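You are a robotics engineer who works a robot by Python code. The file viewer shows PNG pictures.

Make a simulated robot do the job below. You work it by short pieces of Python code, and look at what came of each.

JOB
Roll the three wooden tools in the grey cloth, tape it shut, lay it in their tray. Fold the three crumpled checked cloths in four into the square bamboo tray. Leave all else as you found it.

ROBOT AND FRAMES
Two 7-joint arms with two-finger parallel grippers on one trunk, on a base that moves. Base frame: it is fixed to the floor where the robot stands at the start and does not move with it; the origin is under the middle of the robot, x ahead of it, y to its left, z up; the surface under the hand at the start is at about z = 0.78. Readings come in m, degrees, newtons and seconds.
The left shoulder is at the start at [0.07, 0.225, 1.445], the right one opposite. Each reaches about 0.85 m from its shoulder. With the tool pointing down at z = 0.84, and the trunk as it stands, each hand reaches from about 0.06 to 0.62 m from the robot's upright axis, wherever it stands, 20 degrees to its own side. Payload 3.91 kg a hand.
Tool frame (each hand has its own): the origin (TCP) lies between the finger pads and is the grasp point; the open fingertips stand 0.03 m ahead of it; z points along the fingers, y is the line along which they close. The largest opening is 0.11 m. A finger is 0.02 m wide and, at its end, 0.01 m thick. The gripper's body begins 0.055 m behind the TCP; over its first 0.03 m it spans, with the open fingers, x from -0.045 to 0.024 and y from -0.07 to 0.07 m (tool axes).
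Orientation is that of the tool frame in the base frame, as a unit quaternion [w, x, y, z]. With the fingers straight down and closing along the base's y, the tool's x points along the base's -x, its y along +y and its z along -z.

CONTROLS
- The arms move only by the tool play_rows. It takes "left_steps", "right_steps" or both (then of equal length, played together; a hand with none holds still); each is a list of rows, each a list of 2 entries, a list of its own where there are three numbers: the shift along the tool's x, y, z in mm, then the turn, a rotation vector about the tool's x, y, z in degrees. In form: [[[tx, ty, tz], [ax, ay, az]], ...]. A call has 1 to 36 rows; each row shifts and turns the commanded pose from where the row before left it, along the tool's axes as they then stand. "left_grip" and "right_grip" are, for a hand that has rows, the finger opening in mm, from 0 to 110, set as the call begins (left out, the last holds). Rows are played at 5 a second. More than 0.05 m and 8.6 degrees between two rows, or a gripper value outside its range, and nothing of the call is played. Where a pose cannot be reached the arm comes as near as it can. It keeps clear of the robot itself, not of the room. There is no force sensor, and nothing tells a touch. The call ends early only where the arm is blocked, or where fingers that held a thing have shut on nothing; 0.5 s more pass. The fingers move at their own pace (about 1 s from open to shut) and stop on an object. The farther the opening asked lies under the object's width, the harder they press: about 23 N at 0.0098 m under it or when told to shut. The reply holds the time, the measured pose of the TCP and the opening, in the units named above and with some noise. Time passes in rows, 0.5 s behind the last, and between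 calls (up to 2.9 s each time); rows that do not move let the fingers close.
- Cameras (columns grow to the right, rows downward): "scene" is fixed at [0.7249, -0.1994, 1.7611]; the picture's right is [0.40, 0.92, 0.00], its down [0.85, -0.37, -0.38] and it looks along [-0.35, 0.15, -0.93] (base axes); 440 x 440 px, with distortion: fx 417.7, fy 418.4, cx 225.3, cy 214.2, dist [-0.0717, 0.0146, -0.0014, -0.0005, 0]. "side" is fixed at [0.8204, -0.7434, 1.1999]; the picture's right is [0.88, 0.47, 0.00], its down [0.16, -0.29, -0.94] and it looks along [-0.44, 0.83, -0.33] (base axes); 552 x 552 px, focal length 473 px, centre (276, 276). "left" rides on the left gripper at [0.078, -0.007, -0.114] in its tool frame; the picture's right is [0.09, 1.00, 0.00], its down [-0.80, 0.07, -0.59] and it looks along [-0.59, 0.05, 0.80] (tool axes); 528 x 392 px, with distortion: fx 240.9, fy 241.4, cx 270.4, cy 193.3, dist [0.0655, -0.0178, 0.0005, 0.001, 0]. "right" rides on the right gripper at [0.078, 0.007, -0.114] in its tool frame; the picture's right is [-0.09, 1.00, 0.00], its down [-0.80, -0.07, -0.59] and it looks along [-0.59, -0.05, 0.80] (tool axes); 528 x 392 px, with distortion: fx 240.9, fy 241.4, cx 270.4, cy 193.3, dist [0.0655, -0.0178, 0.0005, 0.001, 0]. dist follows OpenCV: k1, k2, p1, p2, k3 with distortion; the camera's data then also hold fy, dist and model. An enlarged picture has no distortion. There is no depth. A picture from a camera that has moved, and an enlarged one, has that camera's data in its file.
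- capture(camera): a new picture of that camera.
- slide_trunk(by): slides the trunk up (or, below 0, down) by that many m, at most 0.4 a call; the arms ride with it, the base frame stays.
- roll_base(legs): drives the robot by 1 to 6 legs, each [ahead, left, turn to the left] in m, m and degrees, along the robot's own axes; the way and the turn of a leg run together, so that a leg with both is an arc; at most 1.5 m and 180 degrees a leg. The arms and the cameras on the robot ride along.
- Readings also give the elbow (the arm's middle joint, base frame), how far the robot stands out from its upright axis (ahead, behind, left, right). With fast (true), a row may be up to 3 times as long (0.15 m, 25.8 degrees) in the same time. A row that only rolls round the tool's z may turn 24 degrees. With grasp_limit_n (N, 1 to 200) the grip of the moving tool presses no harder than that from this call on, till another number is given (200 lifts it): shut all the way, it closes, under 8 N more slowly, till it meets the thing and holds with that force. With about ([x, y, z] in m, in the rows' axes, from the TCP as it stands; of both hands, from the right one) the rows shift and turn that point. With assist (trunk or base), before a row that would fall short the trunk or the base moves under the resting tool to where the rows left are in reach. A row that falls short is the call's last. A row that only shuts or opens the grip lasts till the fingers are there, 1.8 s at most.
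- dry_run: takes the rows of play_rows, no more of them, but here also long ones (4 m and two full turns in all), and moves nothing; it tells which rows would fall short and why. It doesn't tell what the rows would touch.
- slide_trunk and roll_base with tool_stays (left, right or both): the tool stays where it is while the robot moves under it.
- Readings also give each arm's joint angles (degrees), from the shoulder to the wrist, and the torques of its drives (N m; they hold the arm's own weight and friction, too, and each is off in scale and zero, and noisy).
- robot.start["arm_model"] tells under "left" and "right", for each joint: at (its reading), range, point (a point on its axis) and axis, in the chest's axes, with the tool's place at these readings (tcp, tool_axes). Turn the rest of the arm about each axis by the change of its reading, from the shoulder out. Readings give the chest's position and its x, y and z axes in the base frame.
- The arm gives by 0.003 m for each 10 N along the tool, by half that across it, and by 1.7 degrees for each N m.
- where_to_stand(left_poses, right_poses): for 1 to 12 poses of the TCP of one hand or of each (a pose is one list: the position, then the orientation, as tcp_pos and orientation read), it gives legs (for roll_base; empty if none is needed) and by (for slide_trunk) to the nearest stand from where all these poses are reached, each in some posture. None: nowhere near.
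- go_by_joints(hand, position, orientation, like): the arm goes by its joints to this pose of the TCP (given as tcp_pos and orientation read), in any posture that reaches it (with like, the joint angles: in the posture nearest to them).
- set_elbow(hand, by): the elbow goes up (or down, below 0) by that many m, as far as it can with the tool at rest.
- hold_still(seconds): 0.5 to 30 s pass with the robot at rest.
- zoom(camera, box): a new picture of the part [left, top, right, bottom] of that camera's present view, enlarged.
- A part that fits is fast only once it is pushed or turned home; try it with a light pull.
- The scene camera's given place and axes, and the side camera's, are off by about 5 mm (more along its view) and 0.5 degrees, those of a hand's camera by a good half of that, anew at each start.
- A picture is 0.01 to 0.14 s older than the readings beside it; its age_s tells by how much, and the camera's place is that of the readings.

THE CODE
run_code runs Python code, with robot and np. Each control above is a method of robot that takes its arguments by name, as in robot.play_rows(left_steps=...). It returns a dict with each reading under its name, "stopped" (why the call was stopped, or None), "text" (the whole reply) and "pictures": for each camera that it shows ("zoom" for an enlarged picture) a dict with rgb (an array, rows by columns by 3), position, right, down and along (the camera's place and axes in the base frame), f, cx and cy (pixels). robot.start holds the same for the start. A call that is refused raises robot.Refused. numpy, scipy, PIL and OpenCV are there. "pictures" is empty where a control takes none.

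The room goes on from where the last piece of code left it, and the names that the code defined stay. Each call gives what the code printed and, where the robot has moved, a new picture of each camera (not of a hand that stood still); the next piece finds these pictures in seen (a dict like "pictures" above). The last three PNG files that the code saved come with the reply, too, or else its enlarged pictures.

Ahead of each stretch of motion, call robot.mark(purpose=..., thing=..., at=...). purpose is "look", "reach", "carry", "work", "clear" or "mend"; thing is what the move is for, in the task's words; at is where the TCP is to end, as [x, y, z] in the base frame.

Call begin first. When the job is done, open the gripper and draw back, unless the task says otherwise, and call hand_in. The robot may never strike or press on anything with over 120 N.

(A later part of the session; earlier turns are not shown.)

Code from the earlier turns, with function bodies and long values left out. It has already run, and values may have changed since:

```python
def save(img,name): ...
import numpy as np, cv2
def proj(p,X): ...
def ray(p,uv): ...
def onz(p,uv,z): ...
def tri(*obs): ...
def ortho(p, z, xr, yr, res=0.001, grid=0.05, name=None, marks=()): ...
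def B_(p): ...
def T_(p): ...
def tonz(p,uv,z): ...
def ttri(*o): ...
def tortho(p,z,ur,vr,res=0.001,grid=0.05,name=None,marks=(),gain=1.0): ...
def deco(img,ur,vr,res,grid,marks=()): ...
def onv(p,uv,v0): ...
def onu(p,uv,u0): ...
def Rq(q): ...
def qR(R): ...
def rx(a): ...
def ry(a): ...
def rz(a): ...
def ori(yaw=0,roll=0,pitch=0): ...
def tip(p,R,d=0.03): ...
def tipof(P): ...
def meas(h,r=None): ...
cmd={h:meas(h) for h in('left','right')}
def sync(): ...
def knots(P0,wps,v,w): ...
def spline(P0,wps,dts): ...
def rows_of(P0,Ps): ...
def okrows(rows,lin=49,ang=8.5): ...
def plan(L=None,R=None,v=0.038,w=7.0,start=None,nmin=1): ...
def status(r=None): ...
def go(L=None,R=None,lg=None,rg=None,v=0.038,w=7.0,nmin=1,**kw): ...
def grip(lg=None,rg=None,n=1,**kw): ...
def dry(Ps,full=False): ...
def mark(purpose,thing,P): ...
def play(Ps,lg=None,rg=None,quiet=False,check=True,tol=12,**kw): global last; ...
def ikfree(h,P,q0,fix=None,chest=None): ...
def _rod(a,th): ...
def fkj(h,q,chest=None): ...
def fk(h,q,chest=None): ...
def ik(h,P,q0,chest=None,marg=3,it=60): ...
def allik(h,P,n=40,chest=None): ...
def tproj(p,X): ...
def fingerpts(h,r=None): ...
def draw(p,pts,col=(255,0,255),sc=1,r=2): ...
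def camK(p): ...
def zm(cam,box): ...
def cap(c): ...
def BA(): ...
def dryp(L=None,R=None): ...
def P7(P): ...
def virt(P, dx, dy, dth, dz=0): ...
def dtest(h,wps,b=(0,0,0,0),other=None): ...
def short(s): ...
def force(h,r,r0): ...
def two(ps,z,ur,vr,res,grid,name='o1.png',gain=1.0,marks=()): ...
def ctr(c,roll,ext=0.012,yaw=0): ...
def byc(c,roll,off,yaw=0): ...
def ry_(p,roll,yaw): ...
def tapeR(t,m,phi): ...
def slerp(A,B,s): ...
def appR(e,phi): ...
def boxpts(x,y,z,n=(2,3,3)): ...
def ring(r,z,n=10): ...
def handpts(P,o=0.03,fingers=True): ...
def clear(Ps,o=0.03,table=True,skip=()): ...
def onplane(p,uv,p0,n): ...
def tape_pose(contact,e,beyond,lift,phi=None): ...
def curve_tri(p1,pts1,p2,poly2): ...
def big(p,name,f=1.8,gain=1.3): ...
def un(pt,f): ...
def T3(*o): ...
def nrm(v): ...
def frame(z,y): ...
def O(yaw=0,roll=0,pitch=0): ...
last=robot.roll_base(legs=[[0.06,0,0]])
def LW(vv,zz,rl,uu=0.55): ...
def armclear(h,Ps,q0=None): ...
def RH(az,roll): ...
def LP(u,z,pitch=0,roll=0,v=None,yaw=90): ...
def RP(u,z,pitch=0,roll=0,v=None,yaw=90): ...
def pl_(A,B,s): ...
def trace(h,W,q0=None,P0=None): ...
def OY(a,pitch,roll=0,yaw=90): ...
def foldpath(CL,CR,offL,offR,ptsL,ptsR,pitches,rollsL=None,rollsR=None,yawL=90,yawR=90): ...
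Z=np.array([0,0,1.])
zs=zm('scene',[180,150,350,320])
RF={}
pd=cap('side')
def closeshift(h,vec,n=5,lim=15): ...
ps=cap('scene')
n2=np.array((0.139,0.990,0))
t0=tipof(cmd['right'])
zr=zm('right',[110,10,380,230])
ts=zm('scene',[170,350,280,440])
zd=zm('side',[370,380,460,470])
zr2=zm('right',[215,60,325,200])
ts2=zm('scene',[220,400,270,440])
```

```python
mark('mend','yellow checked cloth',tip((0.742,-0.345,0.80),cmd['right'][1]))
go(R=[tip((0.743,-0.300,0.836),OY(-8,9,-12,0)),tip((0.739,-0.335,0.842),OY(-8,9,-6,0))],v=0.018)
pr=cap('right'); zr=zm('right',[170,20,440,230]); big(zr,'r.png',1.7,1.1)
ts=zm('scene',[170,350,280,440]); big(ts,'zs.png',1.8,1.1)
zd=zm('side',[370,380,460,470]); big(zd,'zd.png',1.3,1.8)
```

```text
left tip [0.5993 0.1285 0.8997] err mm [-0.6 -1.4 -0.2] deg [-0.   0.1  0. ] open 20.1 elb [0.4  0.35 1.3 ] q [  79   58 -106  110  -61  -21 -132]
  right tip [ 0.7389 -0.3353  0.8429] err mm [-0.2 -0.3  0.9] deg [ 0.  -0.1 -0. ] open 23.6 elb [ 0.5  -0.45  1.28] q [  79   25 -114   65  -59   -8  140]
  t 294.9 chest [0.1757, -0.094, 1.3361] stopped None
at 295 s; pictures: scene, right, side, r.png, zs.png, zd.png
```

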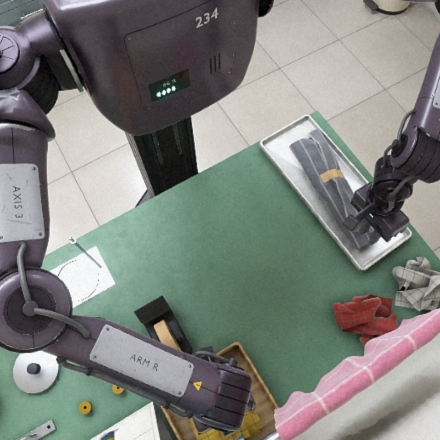

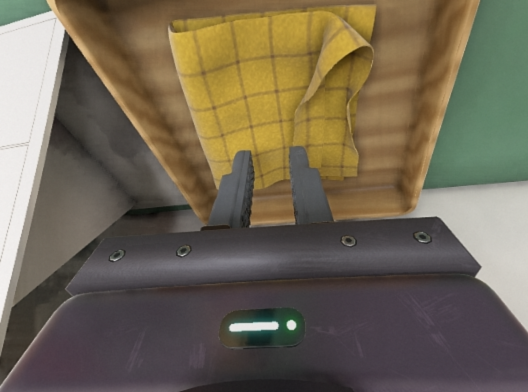

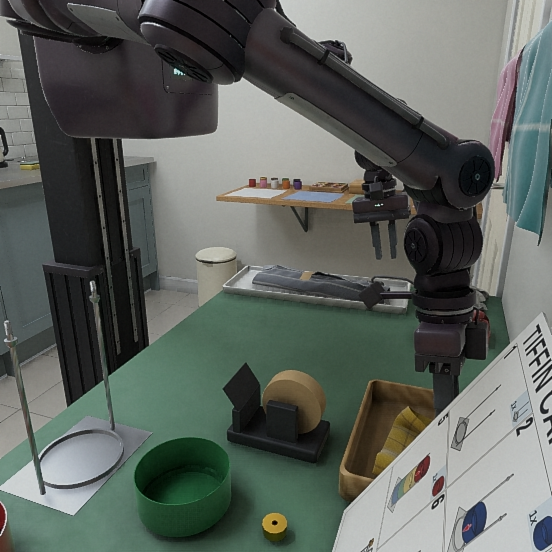

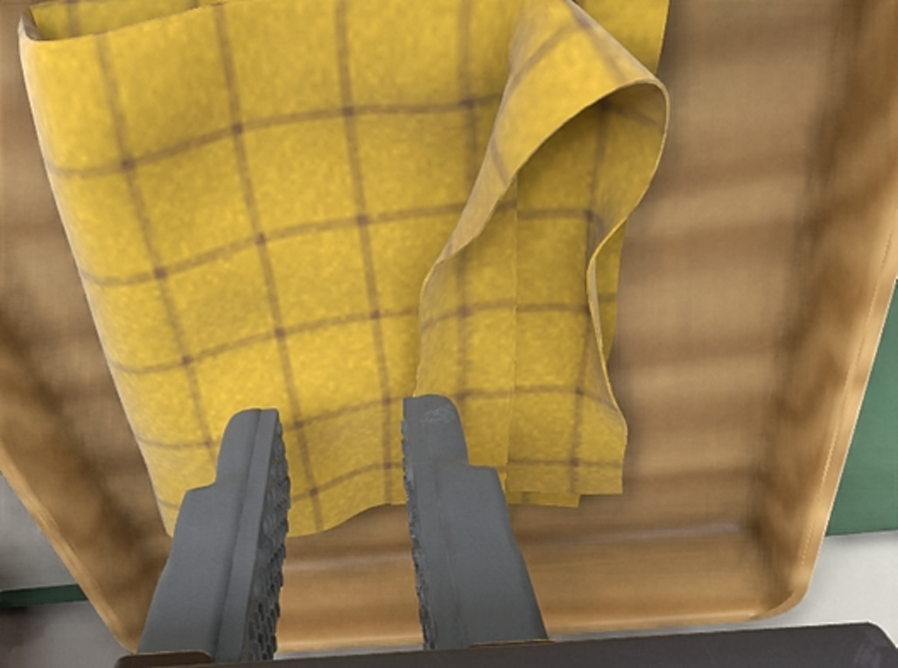

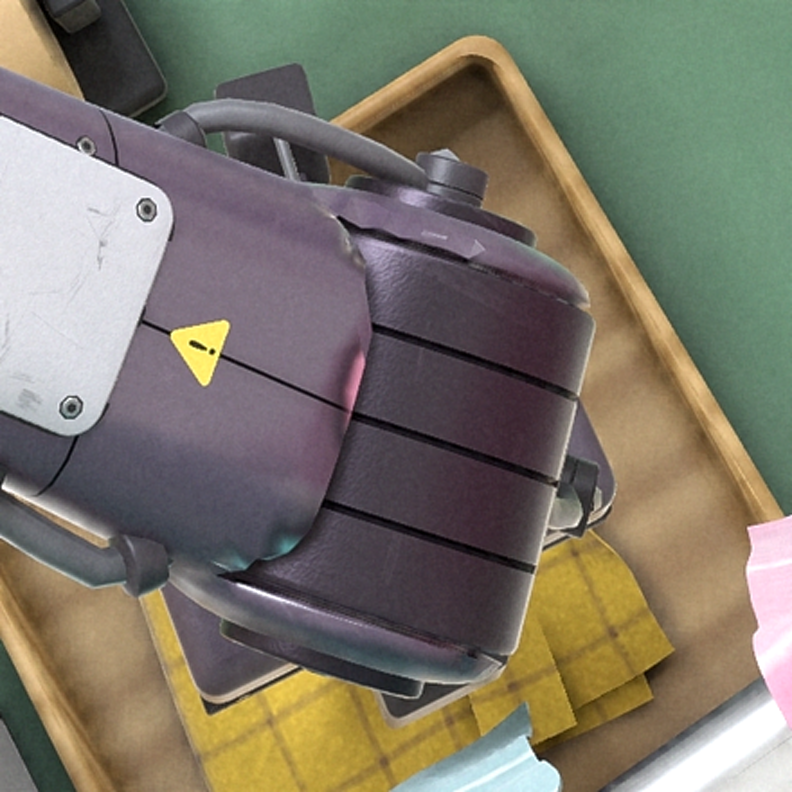

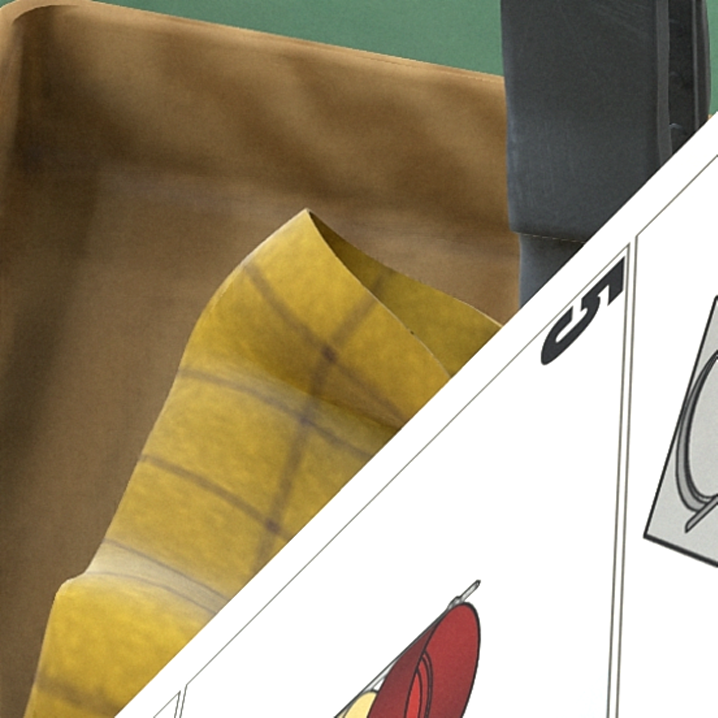

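```python
for k,a_,b_ in [('free',(372,472),(422,326)),('kink',(353,397),(424,283)),('hem g',(458,451),(463,313)),('hem g2',(478,597),(465,392)),('crease',(557,455),(516,308)),('top',(310,437),(375,314)),('top2',(260,270),(362,219)),('top3',(140,453),(279,333)),('inner edge',(640,400),(591,268))]:
    print(k,T3((zr2,a_,2),(zr,b_,1.7)))
for q in [(165,372),(180,430),(215,540),(268,678)]: print([np.round(tonz(ts2,un(q,1.8),z),4) for z in (0.795,0.805)])
```

```text
free (array([ 0.7405, -0.3203,  0.7973]), [0.0, 0.0])
kink (array([ 0.7281, -0.3179,  0.7996]), [0.2, 0.2])
hem g (array([ 0.7422, -0.3105,  0.7907]), [0.2, 0.2])
hem g2 (array([ 0.7639, -0.3125,  0.794 ]), [0.3, 0.3])
crease (array([ 0.7446, -0.2976,  0.7887]), [0.0, 0.0])
top (array([ 0.7393, -0.3322,  0.7898]), [0.0, 0.0])
top2 (array([ 0.7151, -0.3304,  0.7896]), [0.1, 0.1])
top3 (array([ 0.7372, -0.3563,  0.7951]), [0.1, 0.1])
inner edge (array([ 0.7307, -0.2811,  0.8004]), [0.4, 0.4])
[array([ 0.757 , -0.3234,  0.795 ]), array([ 0.7563, -0.3231,  0.805 ])]
[array([ 0.764 , -0.3253,  0.795 ]), array([ 0.7632, -0.325 ,  0.805 ])]
[array([ 0.7775, -0.3282,  0.795 ]), array([ 0.7766, -0.3279,  0.805 ])]
[array([ 0.7949, -0.3308,  0.795 ]), array([ 0.7939, -0.3304,  0.805 ])]
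at 295 s; pictures: none, as the robot has not moved
```

```python
Rs=OY(-8,5,4,0)
W=[tip((0.723,-0.342,0.815),Rs)+(0.012,),tip((0.723,-0.340,0.7958),Rs)+(0.008,),tip((0.7245,-0.326,0.7958),Rs)+(0.006,),tip((0.727,-0.310,0.802),Rs)+(0.006,),tip((0.729,-0.295,0.798),Rs)+(0.006,),tip((0.730,-0.289,0.7935),Rs)+(0.005,)]
Ps=plan(R=W); clear(Ps,0.0)
mark('mend','yellow checked cloth',W[-1])
play(Ps,rg=0)
pr=cap('right'); zr=zm('right',[110,10,380,230]); big(zr,'r.png',1.7,1.1)
ts=zm('scene',[170,350,280,440]); big(ts,'zs.png',1.8,1.1)
zd=zm('side',[370,380,460,470]); big(zd,'zd.png',1.3,1.8)
```

```text
clear mm {'right': {'disproll': 39, 'btrayL': 37, 'towels': 0, 'poster1': 37, 'poster2': 31, 'poster3': 29, 'poster4': 33, 'bodyz': 91}}
  left tip [0.5994 0.1287 0.8996] err mm [-0.5 -1.3 -0.3] deg [-0.   0.1  0. ] open 20.1 elb [0.4  0.35 1.3 ] q [  79   58 -106  110  -61  -21 -132]
  right tip [ 0.7297 -0.2887  0.7951] err mm [-0.4  0.2  1.6] deg [ 0.1 -0.2  0. ] open 0.0 elb [ 0.49 -0.44  1.24] q [  72   22 -112   58  -51   -1  137]
  t 298.4 chest [0.1758, -0.0936, 1.3354] stopped None
at 298 s; pictures: scene, right, side, r.png, zs.png, zd.png
```

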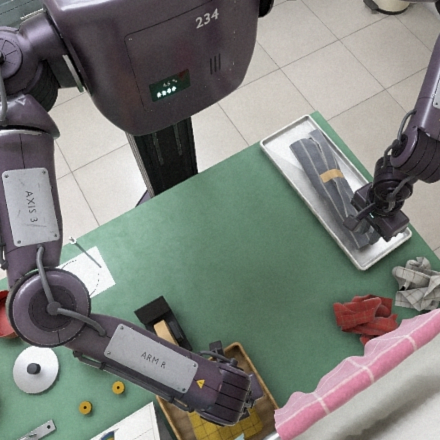

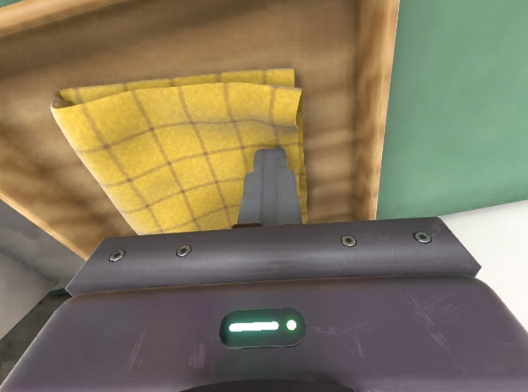

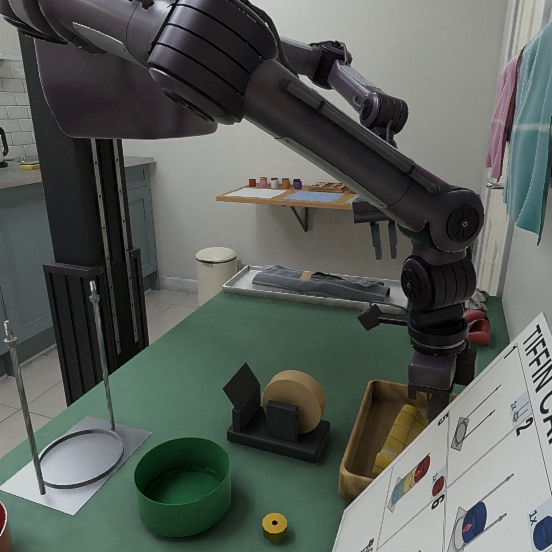

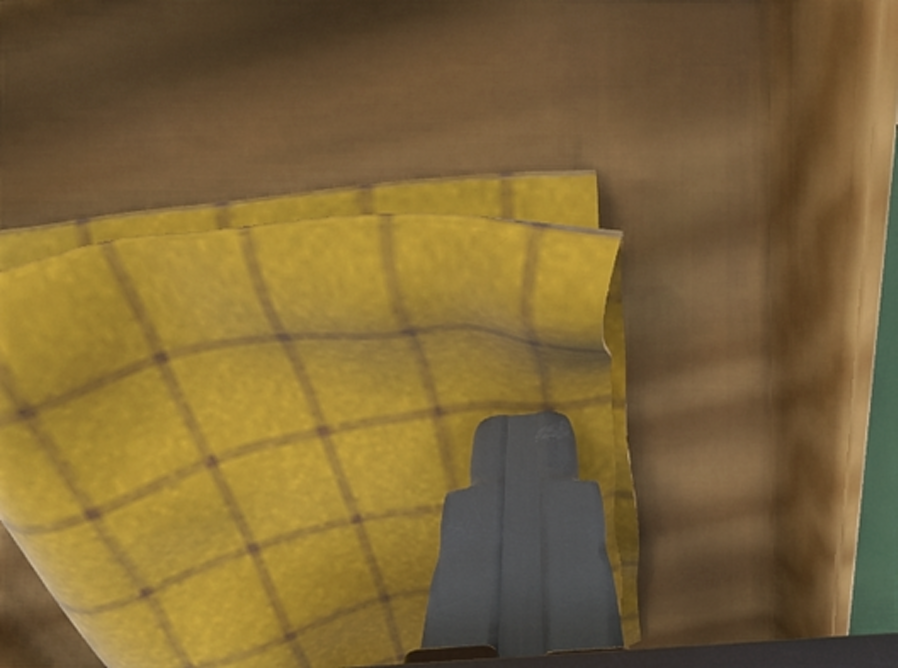

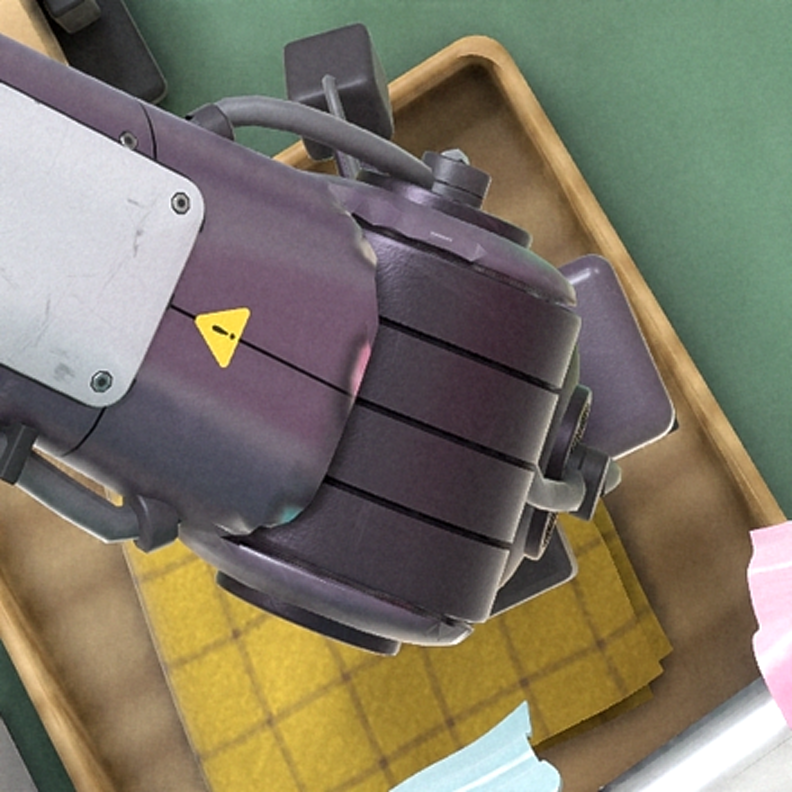

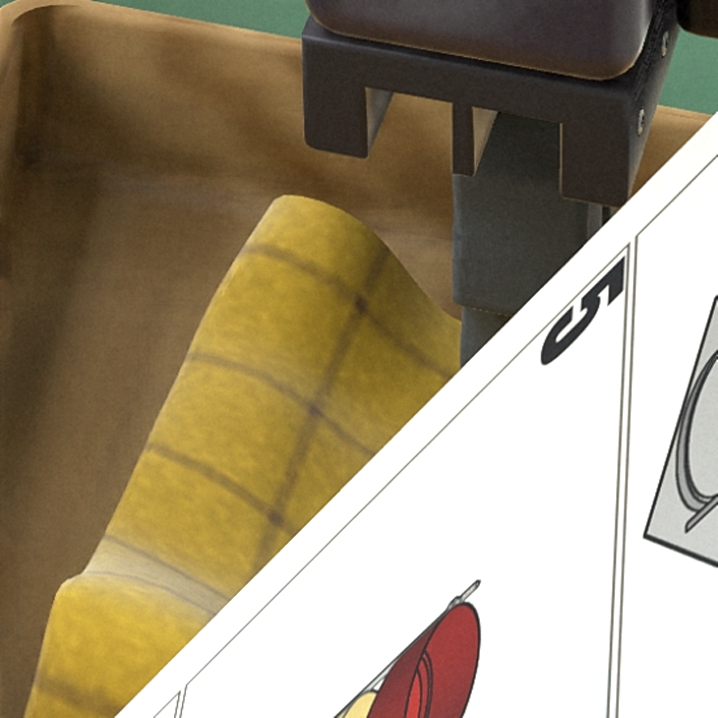

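```python
def frame_zx(z,x):
    z=nrm(np.array(z,float)); x=np.array(x,float); x=nrm(x-z*(x@z)); return np.column_stack([x,np.cross(z,x),z])
C=RF['corner']; e1=nrm(np.array((0.30,0.90,0.31)))
Rg=frame_zx((0.82,-0.09,-0.565),-e1); print(np.round(Rg,2))
up=Rg[:,1]*np.sign(Rg[2,1])
G=C+0.014*Rg[:,2]+0.006*e1+0.004*up
print(G)
W=[tip((0.62,0.06,0.885),slerp(cmd['left'][1],Rg,0.55)),tip(G-0.035*Rg[:,2],Rg),tip(G,Rg)]
lift=[tip(G+(-0.02,0,0.07),slerp(Rg,O(100,0,30),0.6)),tip((0.63,0.0,1.0),O(160,0,10)),tip((0.57,-0.015,1.12),O(215,0,0)),tip((0.54,-0.015,1.21),O(270,15,0))]
print(dtest('left',W),'|',dtest('left',W+lift)); trace('left',W+lift); clear(plan(W),0.018); clear(plan(W+lift),0.018)
```

```text
[[-0.31 -0.48  0.82]
 [-0.9   0.42 -0.09]
 [-0.3  -0.77 -0.57]]
[ 0.7193 -0.012   0.8134]
ok | ok
   [0.62  0.06  0.885] [  73.   53. -116.  116.  -26.  -52. -157.] 0.1 elb [0.41 0.34 1.27]
   [ 0.691 -0.009  0.833] [  76.   23. -144.   93.   14.  -59. -169.] 6.1 elb [0.5  0.21 1.25]
   [ 0.719 -0.012  0.813] [  73.   20. -144.   85.   15.  -54. -169.] 0.1 elb [0.5  0.2  1.24]
   [ 0.699 -0.012  0.883] [  67.   37. -105.  100.  -29.  -54. -147.] 0.0 elb [0.46 0.27 1.23]
   [0.63 0.   1.  ] [ 87.  36. -95. 106. -81. -14. -41.] 0.0 elb [0.48 0.27 1.32]
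   [ 0.57  -0.015  1.12 ] [ 116.   33. -104.  114.  -81.   20.   26.] 0.0 elb [0.47 0.25 1.45]
   [ 0.54  -0.015  1.21 ] [ 143.   15. -115.  113.  -81.   43.   83.] 0.0 elb [0.41 0.17 1.56]
clear mm {'left': {'bodyz': 20}}
clear mm {'left': {'towels': 39, 'bodyz': 21}}
at 298 s; pictures: scene, side
```

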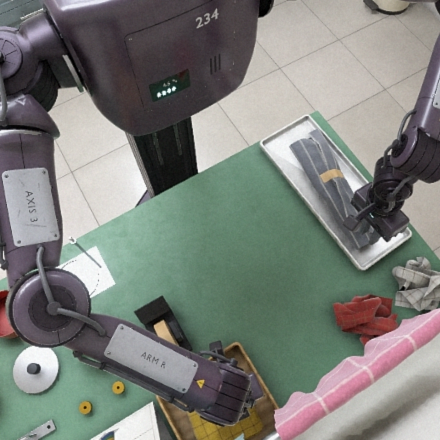

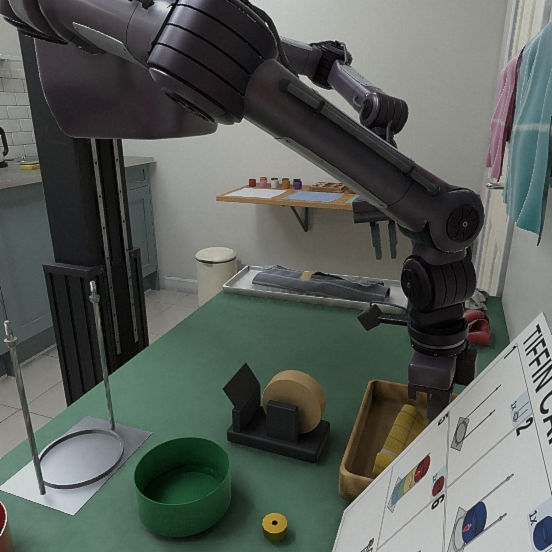

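```python
Rg=frame_zx((0.767,-0.167,-0.618),-e1); up=Rg[:,1]*np.sign(Rg[2,1])
G=C+0.014*Rg[:,2]+0.006*e1+0.004*up
Lx=[tip((0.61,0.10,0.895),slerp(cmd['left'][1],Rg,0.3)),tip((0.645,0.04,0.875),slerp(cmd['left'][1],Rg,0.7)),tip(G-0.035*Rg[:,2],Rg)]
Rx=[tip((0.722,-0.289,0.85),OY(-5,8,4,0)),tip((0.61,-0.26,0.94),O(42,25,0)),tip((0.505,-0.225,0.97),RH(75,60))]
Ps=plan(Lx,Rx,w=8); clear(Ps,0.03); armclear('right',Ps['right']); trace('left',Lx)
print(min(np.linalg.norm(handpts(a_)[:,None]-handpts(b_)[None],axis=2).min() for a_,b_ in zip(Ps['left'],Ps['right'])))
mark('reach','red checked cloth',tip(G,Rg))
play(Ps,lg=18,rg=32)
pl=cap('left'); zl=zm('left',[180,40,370,200]); big(zl,'zl.png',1.7,1.2)
RD2=zm('side',[400,290,490,360]); big(RD2,'zd.png',1.6,1.8)
ts=zm('scene',[150,330,290,440]); big(ts,'zs.png',1.6,1.1)
```

```text
clear mm {'left': {'bodyz': 49}, 'right': {'btrayL': 25, 'towels': 2, 'bodyz': 106}}
right forearm clear mm {'towels': 15} q end [  74.   80. -122.  124.   -5.   16.   45.] 0.0
   [0.61  0.1   0.895] [  76.   59. -109.  115.  -47.  -36. -144.] 0.0 elb [0.39 0.35 1.29]
   [0.645 0.04  0.875] [  75.   50. -123.  112.  -11.  -49. -169.] 0.0 elb [0.42 0.32 1.27]
   [ 0.692 -0.007  0.834] [  79.   26. -144.   95.   13.  -50. -169.] 6.0 elb [0.49 0.23 1.27]
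0.14092465918192149
  left tip [ 0.6915 -0.0075  0.8329] err mm [-0.3 -0.3 -1.2] deg [ 0.4  0.3 -0.1] open 17.1 elb [0.49 0.23 1.26] q [  78   27 -145   95   17  -50 -174]
  right tip [ 0.5041 -0.2256  0.9706] err mm [-1.  -0.5  0.7] deg [-0.2 -0.1 -0.1] open 31.9 elb [ 0.28 -0.64  1.31] q [  73   81 -121  125   -6   16   44]
  t 303.4 chest [0.1745, -0.0956, 1.3353] stopped None
at 303 s; pictures: scene, right, left, side, zl.png, zd.png, zs.png
```

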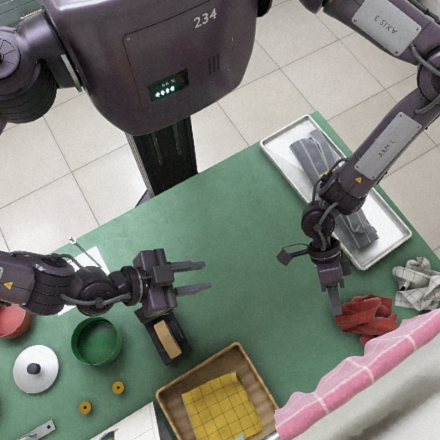

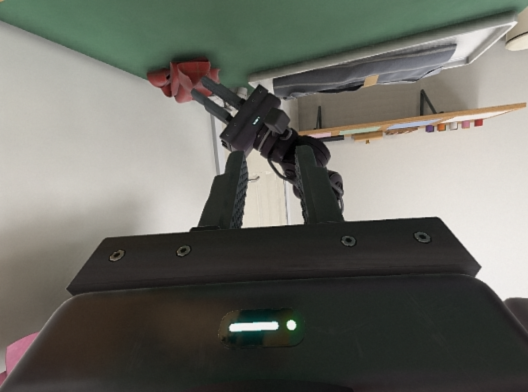

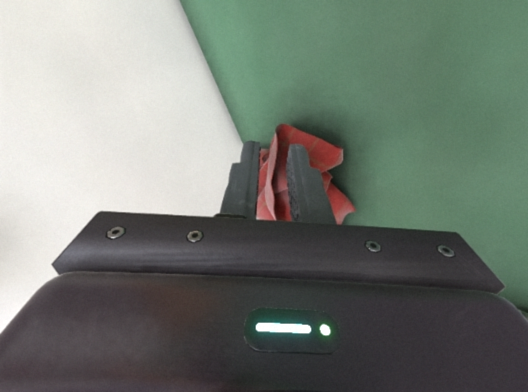

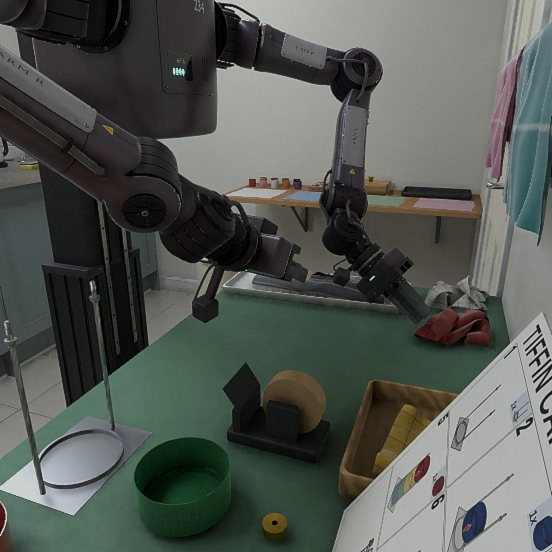

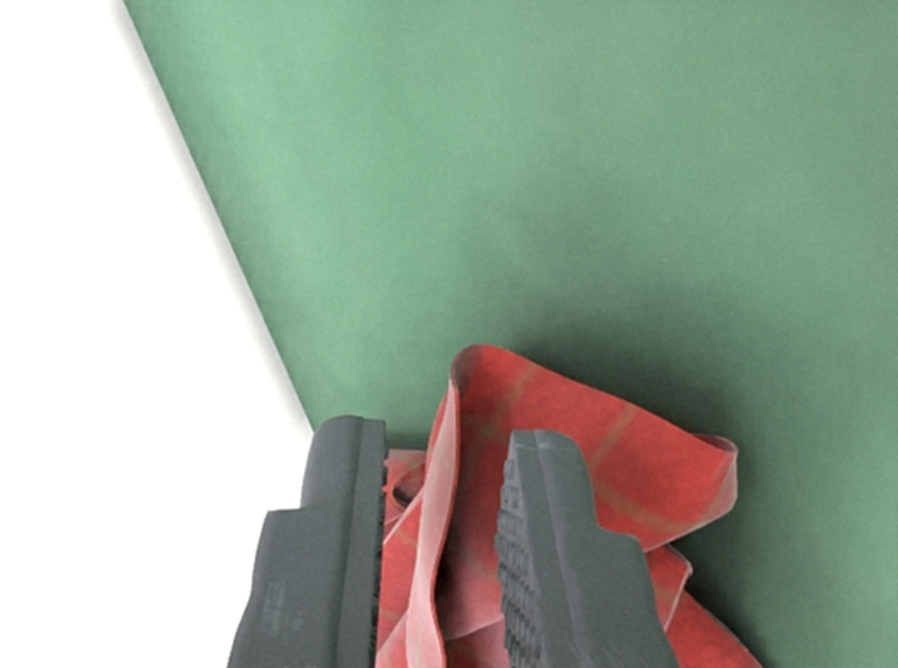

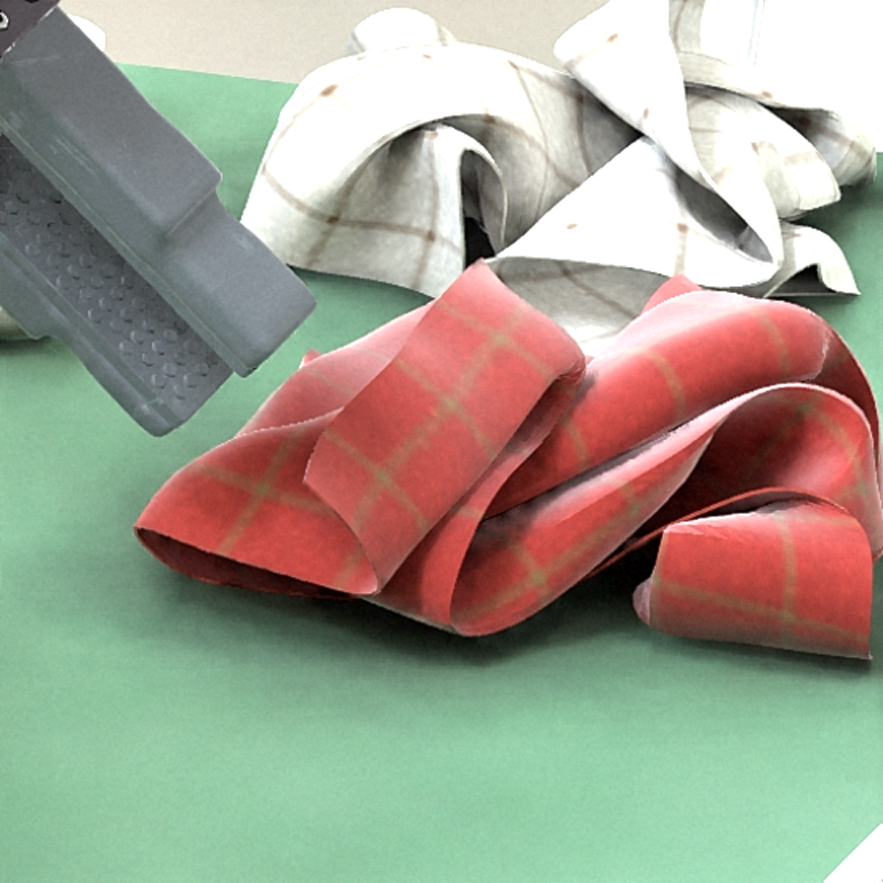

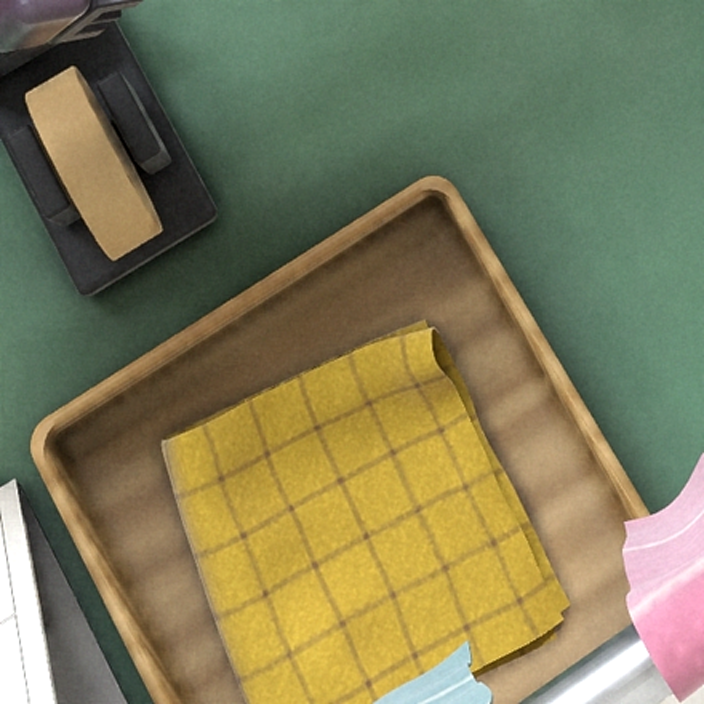

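```python
C2,e=T3((zl,(458,393),1.7),(RD2,(304,481),1.6)); print(C2,e)
p,R=meas('left'); print('corner in tool (from tip)',np.round((R.T@(C2-tipof((p,R))))*1000,1))
G=C2+0.014*Rg[:,2]+0.006*e1+0.0035*up+0.001*Z
go(L=[tip(G,Rg)],v=0.015)
zl=zm('left',[200,70,350,200]); big(zl,'zl.png',1.7,1.2)
RD2=zm('side',[400,290,490,360]); big(RD2,'zd.png',1.6,1.8)
```

```text
[ 0.7042 -0.0155  0.817 ] [0.1, 0.1]
corner in tool (from tip) [ 6.   1.8 20.9]
  left tip [ 0.7179 -0.0147  0.8131] err mm [-0.5 -0.9 -0.6] deg [ 0.4  0.3 -0.1] open 17.1 elb [0.49 0.22 1.25] q [  75   24 -142   87   14  -46 -171]
  right tip [ 0.5041 -0.2258  0.9707] err mm [-0.9 -0.7  0.8] deg [-0.2 -0.1 -0.1] open 31.9 elb [ 0.28 -0.64  1.31] q [  73   81 -121  125   -6   16   44]
  t 304.6 chest [0.1747, -0.0959, 1.3353] stopped None
at 305 s; pictures: scene, left, side, zl.png, zd.png
```

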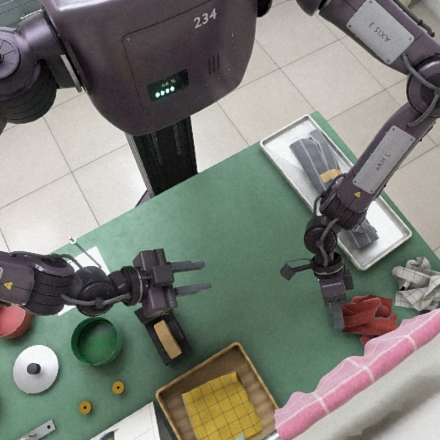

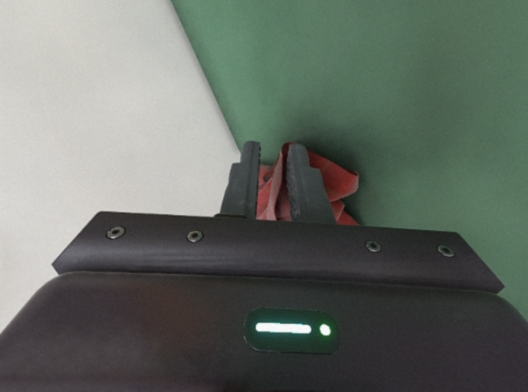

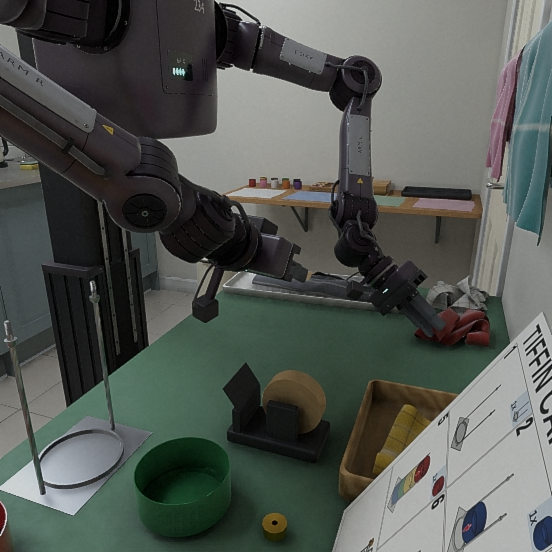

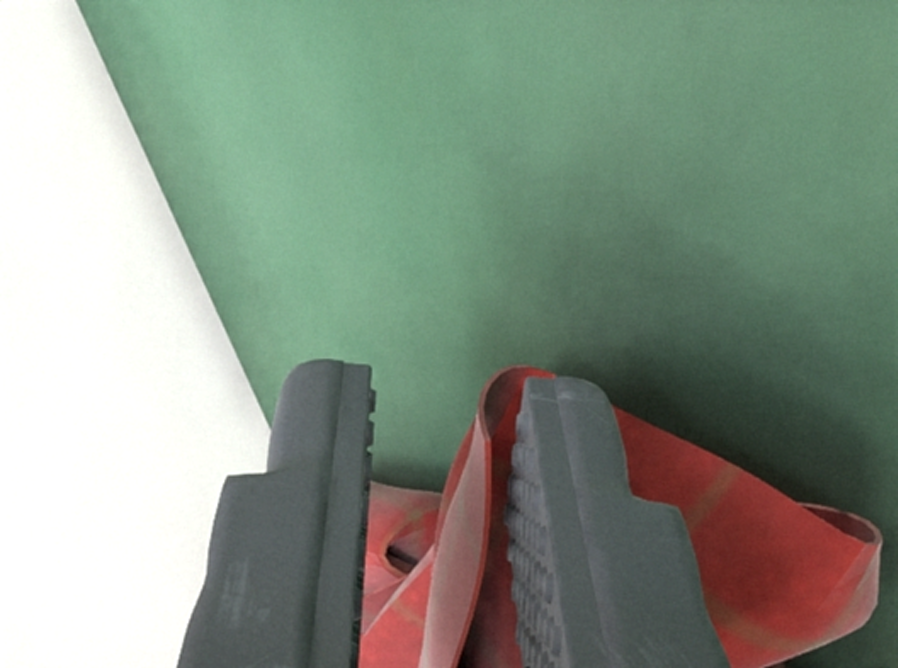

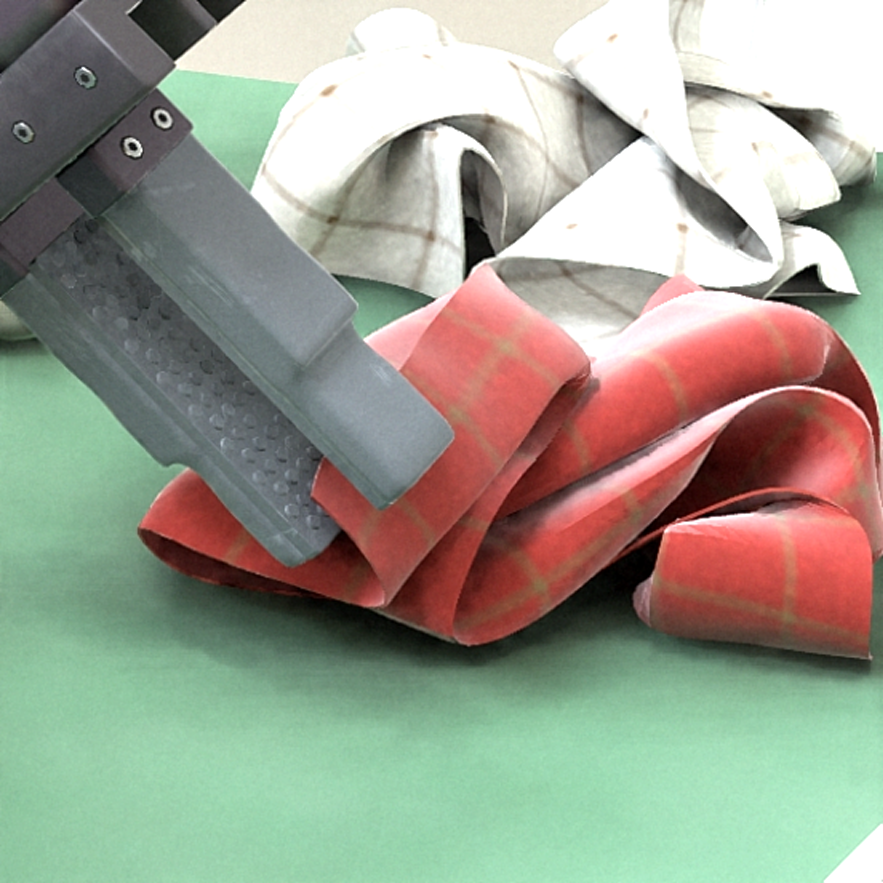

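```python
closeshift('left',0.004*Rg[:,2],n=2,lim=25)
zl=zm('left',[200,70,350,200]); big(zl,'zl0.png',1.3,1.2)
assert last['left_opening']>0.0008
G=tipof(cmd['left'])
lift=[tip(G+(-0.02,0.0,0.065),slerp(Rg,O(105,0,25),0.6))+(0.025,),tip((0.635,-0.015,0.99),O(155,0,10)),tip((0.57,-0.015,1.12),O(215,5,0)),tip((0.54,-0.015,1.215),O(270,20,0))]
Ps=plan(lift,w=8.3,v=0.03); clear(Ps,0.002); print(len(Ps['left']))
mark('carry','red checked cloth',lift[-1])
play(Ps)
robot.hold_still(seconds=1.0)
def look3():
    global pl,pr,ps,pd,zd,zs,zr
    pl=cap('left'); pr=cap('right'); ps=cap('scene'); pd=cap('side')
    zd=zm('side',[250,95,460,305]); big(zd,'zd.png',1.6,1.6)
    zs=zm('scene',[245,170,365,290]); big(zs,'zs.png',1.8,1.2)
    zr=zm('right',[180,60,380,240]); big(zr,'zr.png',1.6,1.5)
look3()
```

```text
left tip [ 0.721  -0.0148  0.8103] err mm [-0.6 -0.2 -1.1] deg [ 0.2 -0.1 -0.2] open 1.9 elb [0.49 0.22 1.24] q [  74   24 -142   86   15  -46 -171]
  right tip [ 0.5041 -0.2257  0.9707] err mm [-1.  -0.6  0.8] deg [-0.2 -0.1 -0.1] open 31.9 elb [ 0.28 -0.64  1.31] q [  73   81 -121  125   -6   16   44]
  t 305.5 chest [0.1746, -0.0958, 1.3353] stopped None
clear mm {'left': {'towels': 36, 'bodyz': 39}}
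31
  left tip [ 0.5401 -0.0166  1.2144] err mm [ 0.3 -1.6 -0.6] deg [ 0.1  0.3 -0.2] open 1.5 elb [0.38 0.13 1.59] q [ 151    7 -123  112  -73   50   85]
  right tip [ 0.5044 -0.2252  0.9705] err mm [-0.6 -0.2  0.5] deg [-0.1 -0.  -0. ] open 31.9 elb [ 0.29 -0.64  1.31] q [  75   80 -124  125   -5   15   44]
  t 312.2 chest [0.1739, -0.097, 1.3354] stopped None
at 314 s; pictures: scene, left, side, zd.png, zs.png, zr.png
```

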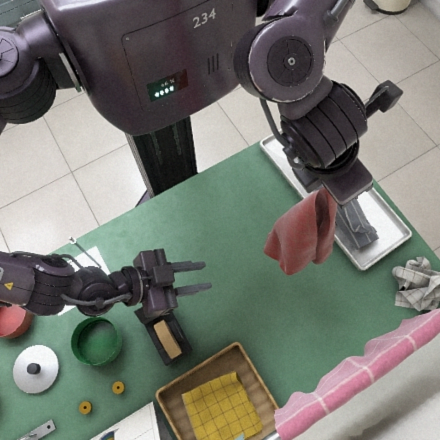

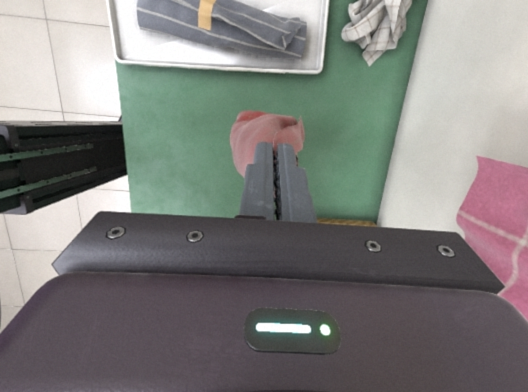

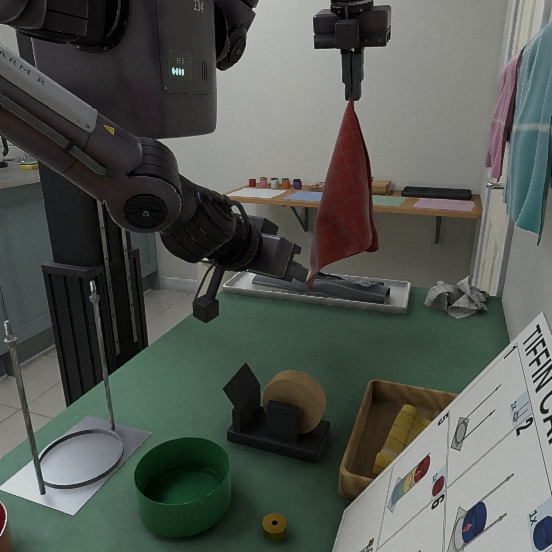

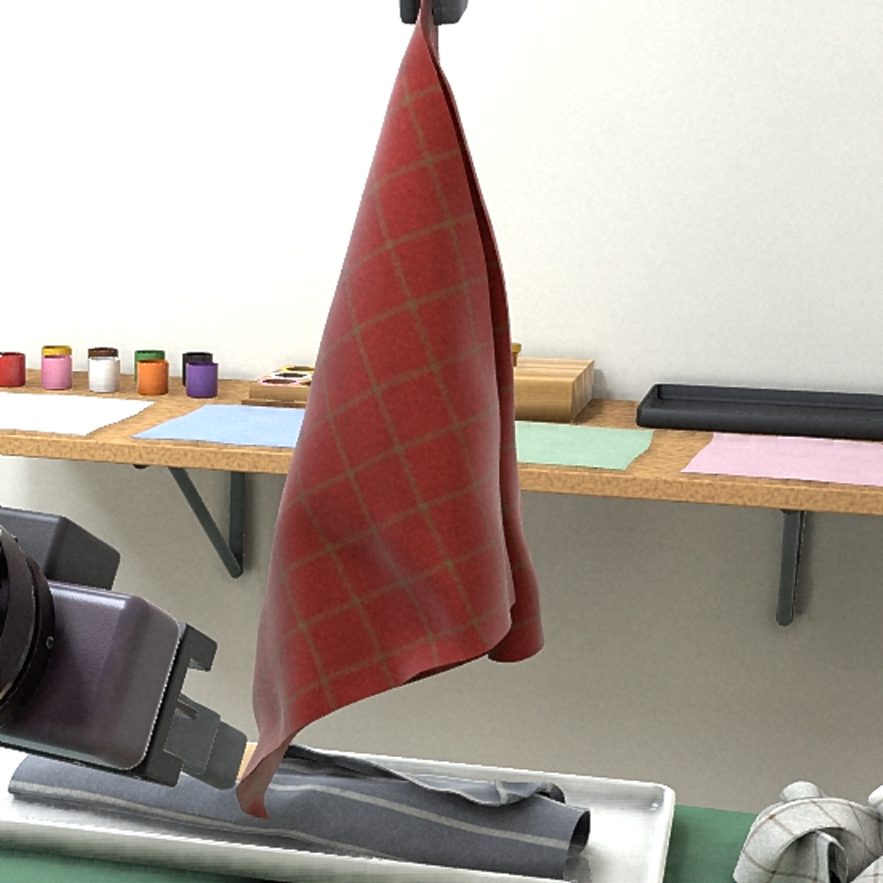

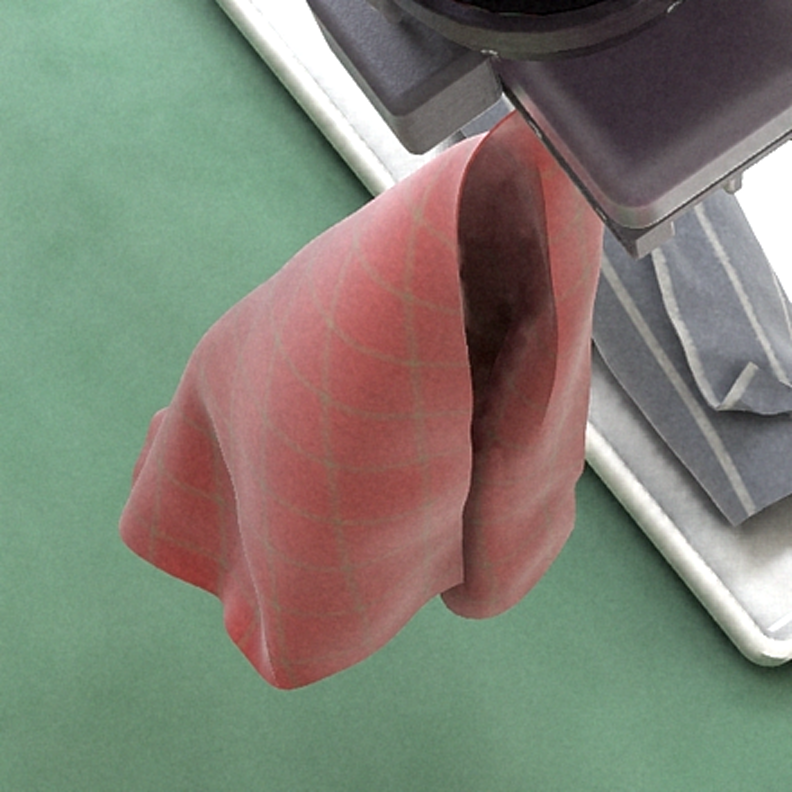

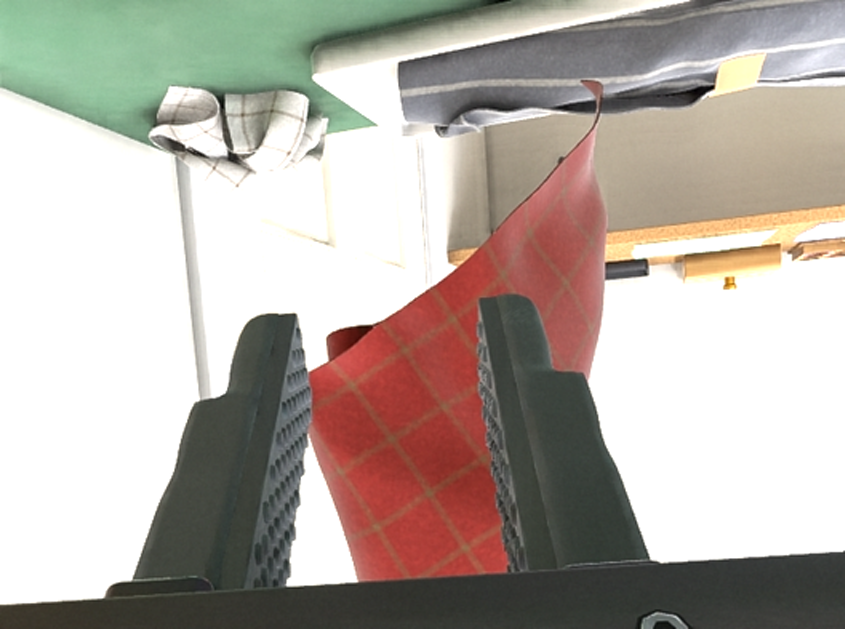

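```python
zs2=zm('scene',[270,215,345,290]); big(zs2,'zs.png',2,1.3)
zd2=zm('side',[335,200,395,265]); big(zd2,'zd.png',1.6,2.2)
zl=zm('left',[215,95,325,195]); big(zl,'zl.png',1.8,1.3)
print(T3((zs,(462,582),1.8),(zd,(515,603),1.6)))
```

```text
(array([ 0.5882, -0.0289,  0.9814]), [0.1, 0.1])
at 314 s; pictures: zs.png, zd.png, zl.png
```

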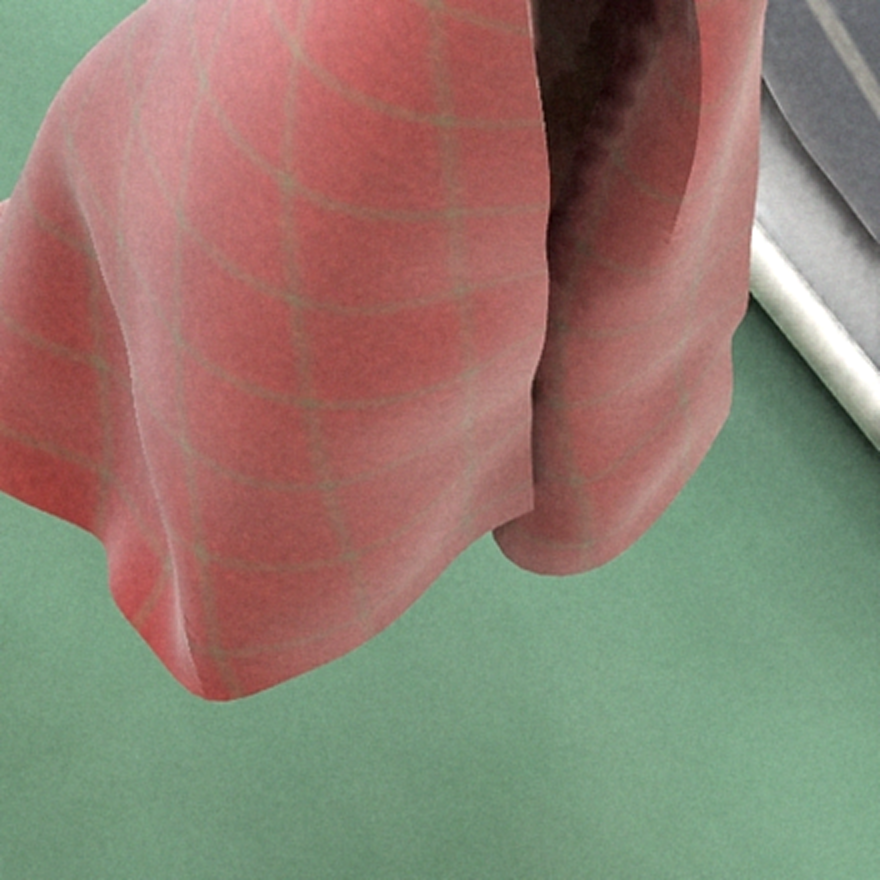

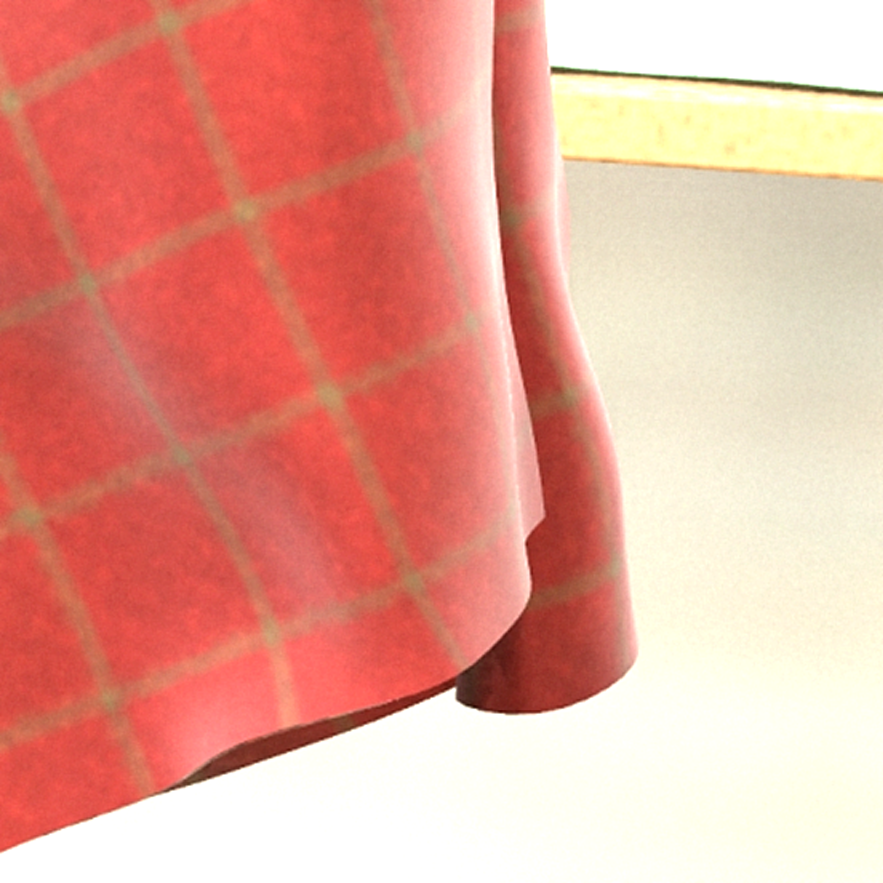

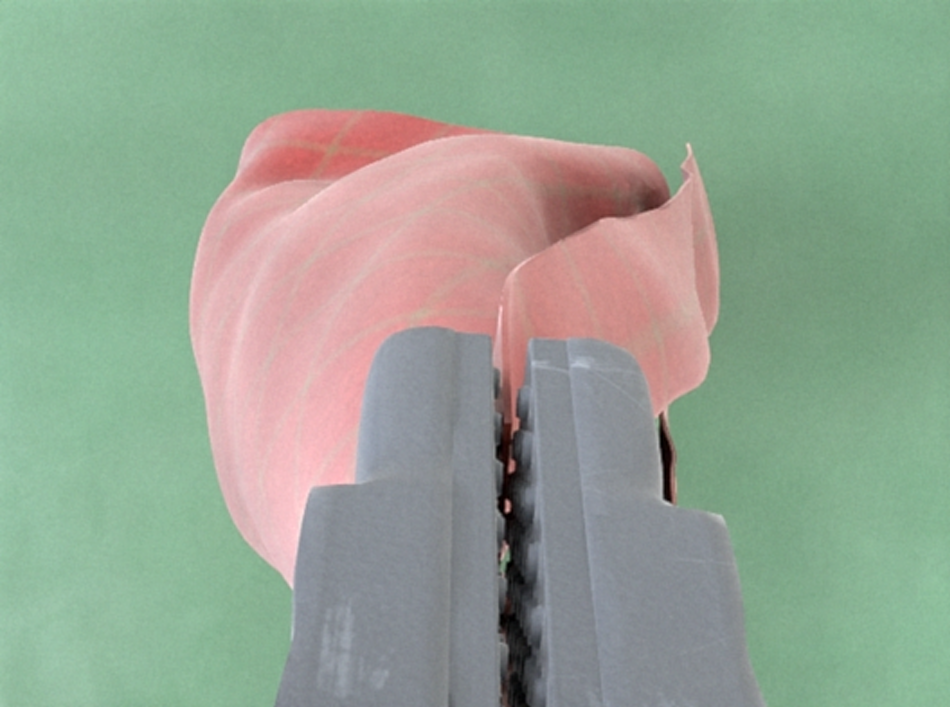

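```python
R0=cmd['left'][1]; p0=tipof(cmd['left']); p1=np.array((0.575,-0.02,1.215))
Lx=[tip(p0*(1-s)+p1*s,rz(-135*s)@R0) for s in (1/3,2/3,1)]
Rx=[tip((0.53,-0.175,1.0),RH(88,82))]
Ps=plan(Lx,Rx,w=8.2); clear(Ps); armclear('right',Ps['right'])
mark('work','red checked cloth',Lx[-1])
play(Ps)
robot.hold_still(seconds=1.0)
pl=cap('left'); pr=cap('right'); ps=cap('scene'); pd=cap('side')
zd=zm('side',[300,150,440,300]); big(zd,'zd.png',1.6,1.9)
zs=zm('scene',[255,205,355,305]); big(zs,'zs.png',1.9,1.3)
zr=zm('right',[160,40,380,230]); big(zr,'zr.png',1.7,1.5)
```

```text
clear mm {'left': {'bodyz': 502}, 'right': {'disproll': 37, 'bodyz': 132}}
right forearm clear mm {} q end [  67.   63. -119.  106.   11.   42.   50.] 0.0
  left tip [ 0.5753 -0.0209  1.2147] err mm [ 0.3 -0.9 -0.3] deg [-0.  -0.1  0.1] open 1.5 elb [0.36 0.31 1.52] q [ 146   45 -119  129  -59   25  -47]
  right tip [ 0.5295 -0.1749  1.0007] err mm [-0.5  0.1  0.7] deg [-0.1 -0.1  0. ] open 31.9 elb [ 0.35 -0.61  1.27] q [  67   65 -118  108   10   42   49]
  t 318.3 chest [0.1743, -0.0954, 1.3353] stopped None
at 321 s; pictures: scene, right, left, side, zd.png, zs.png, zr.png
```

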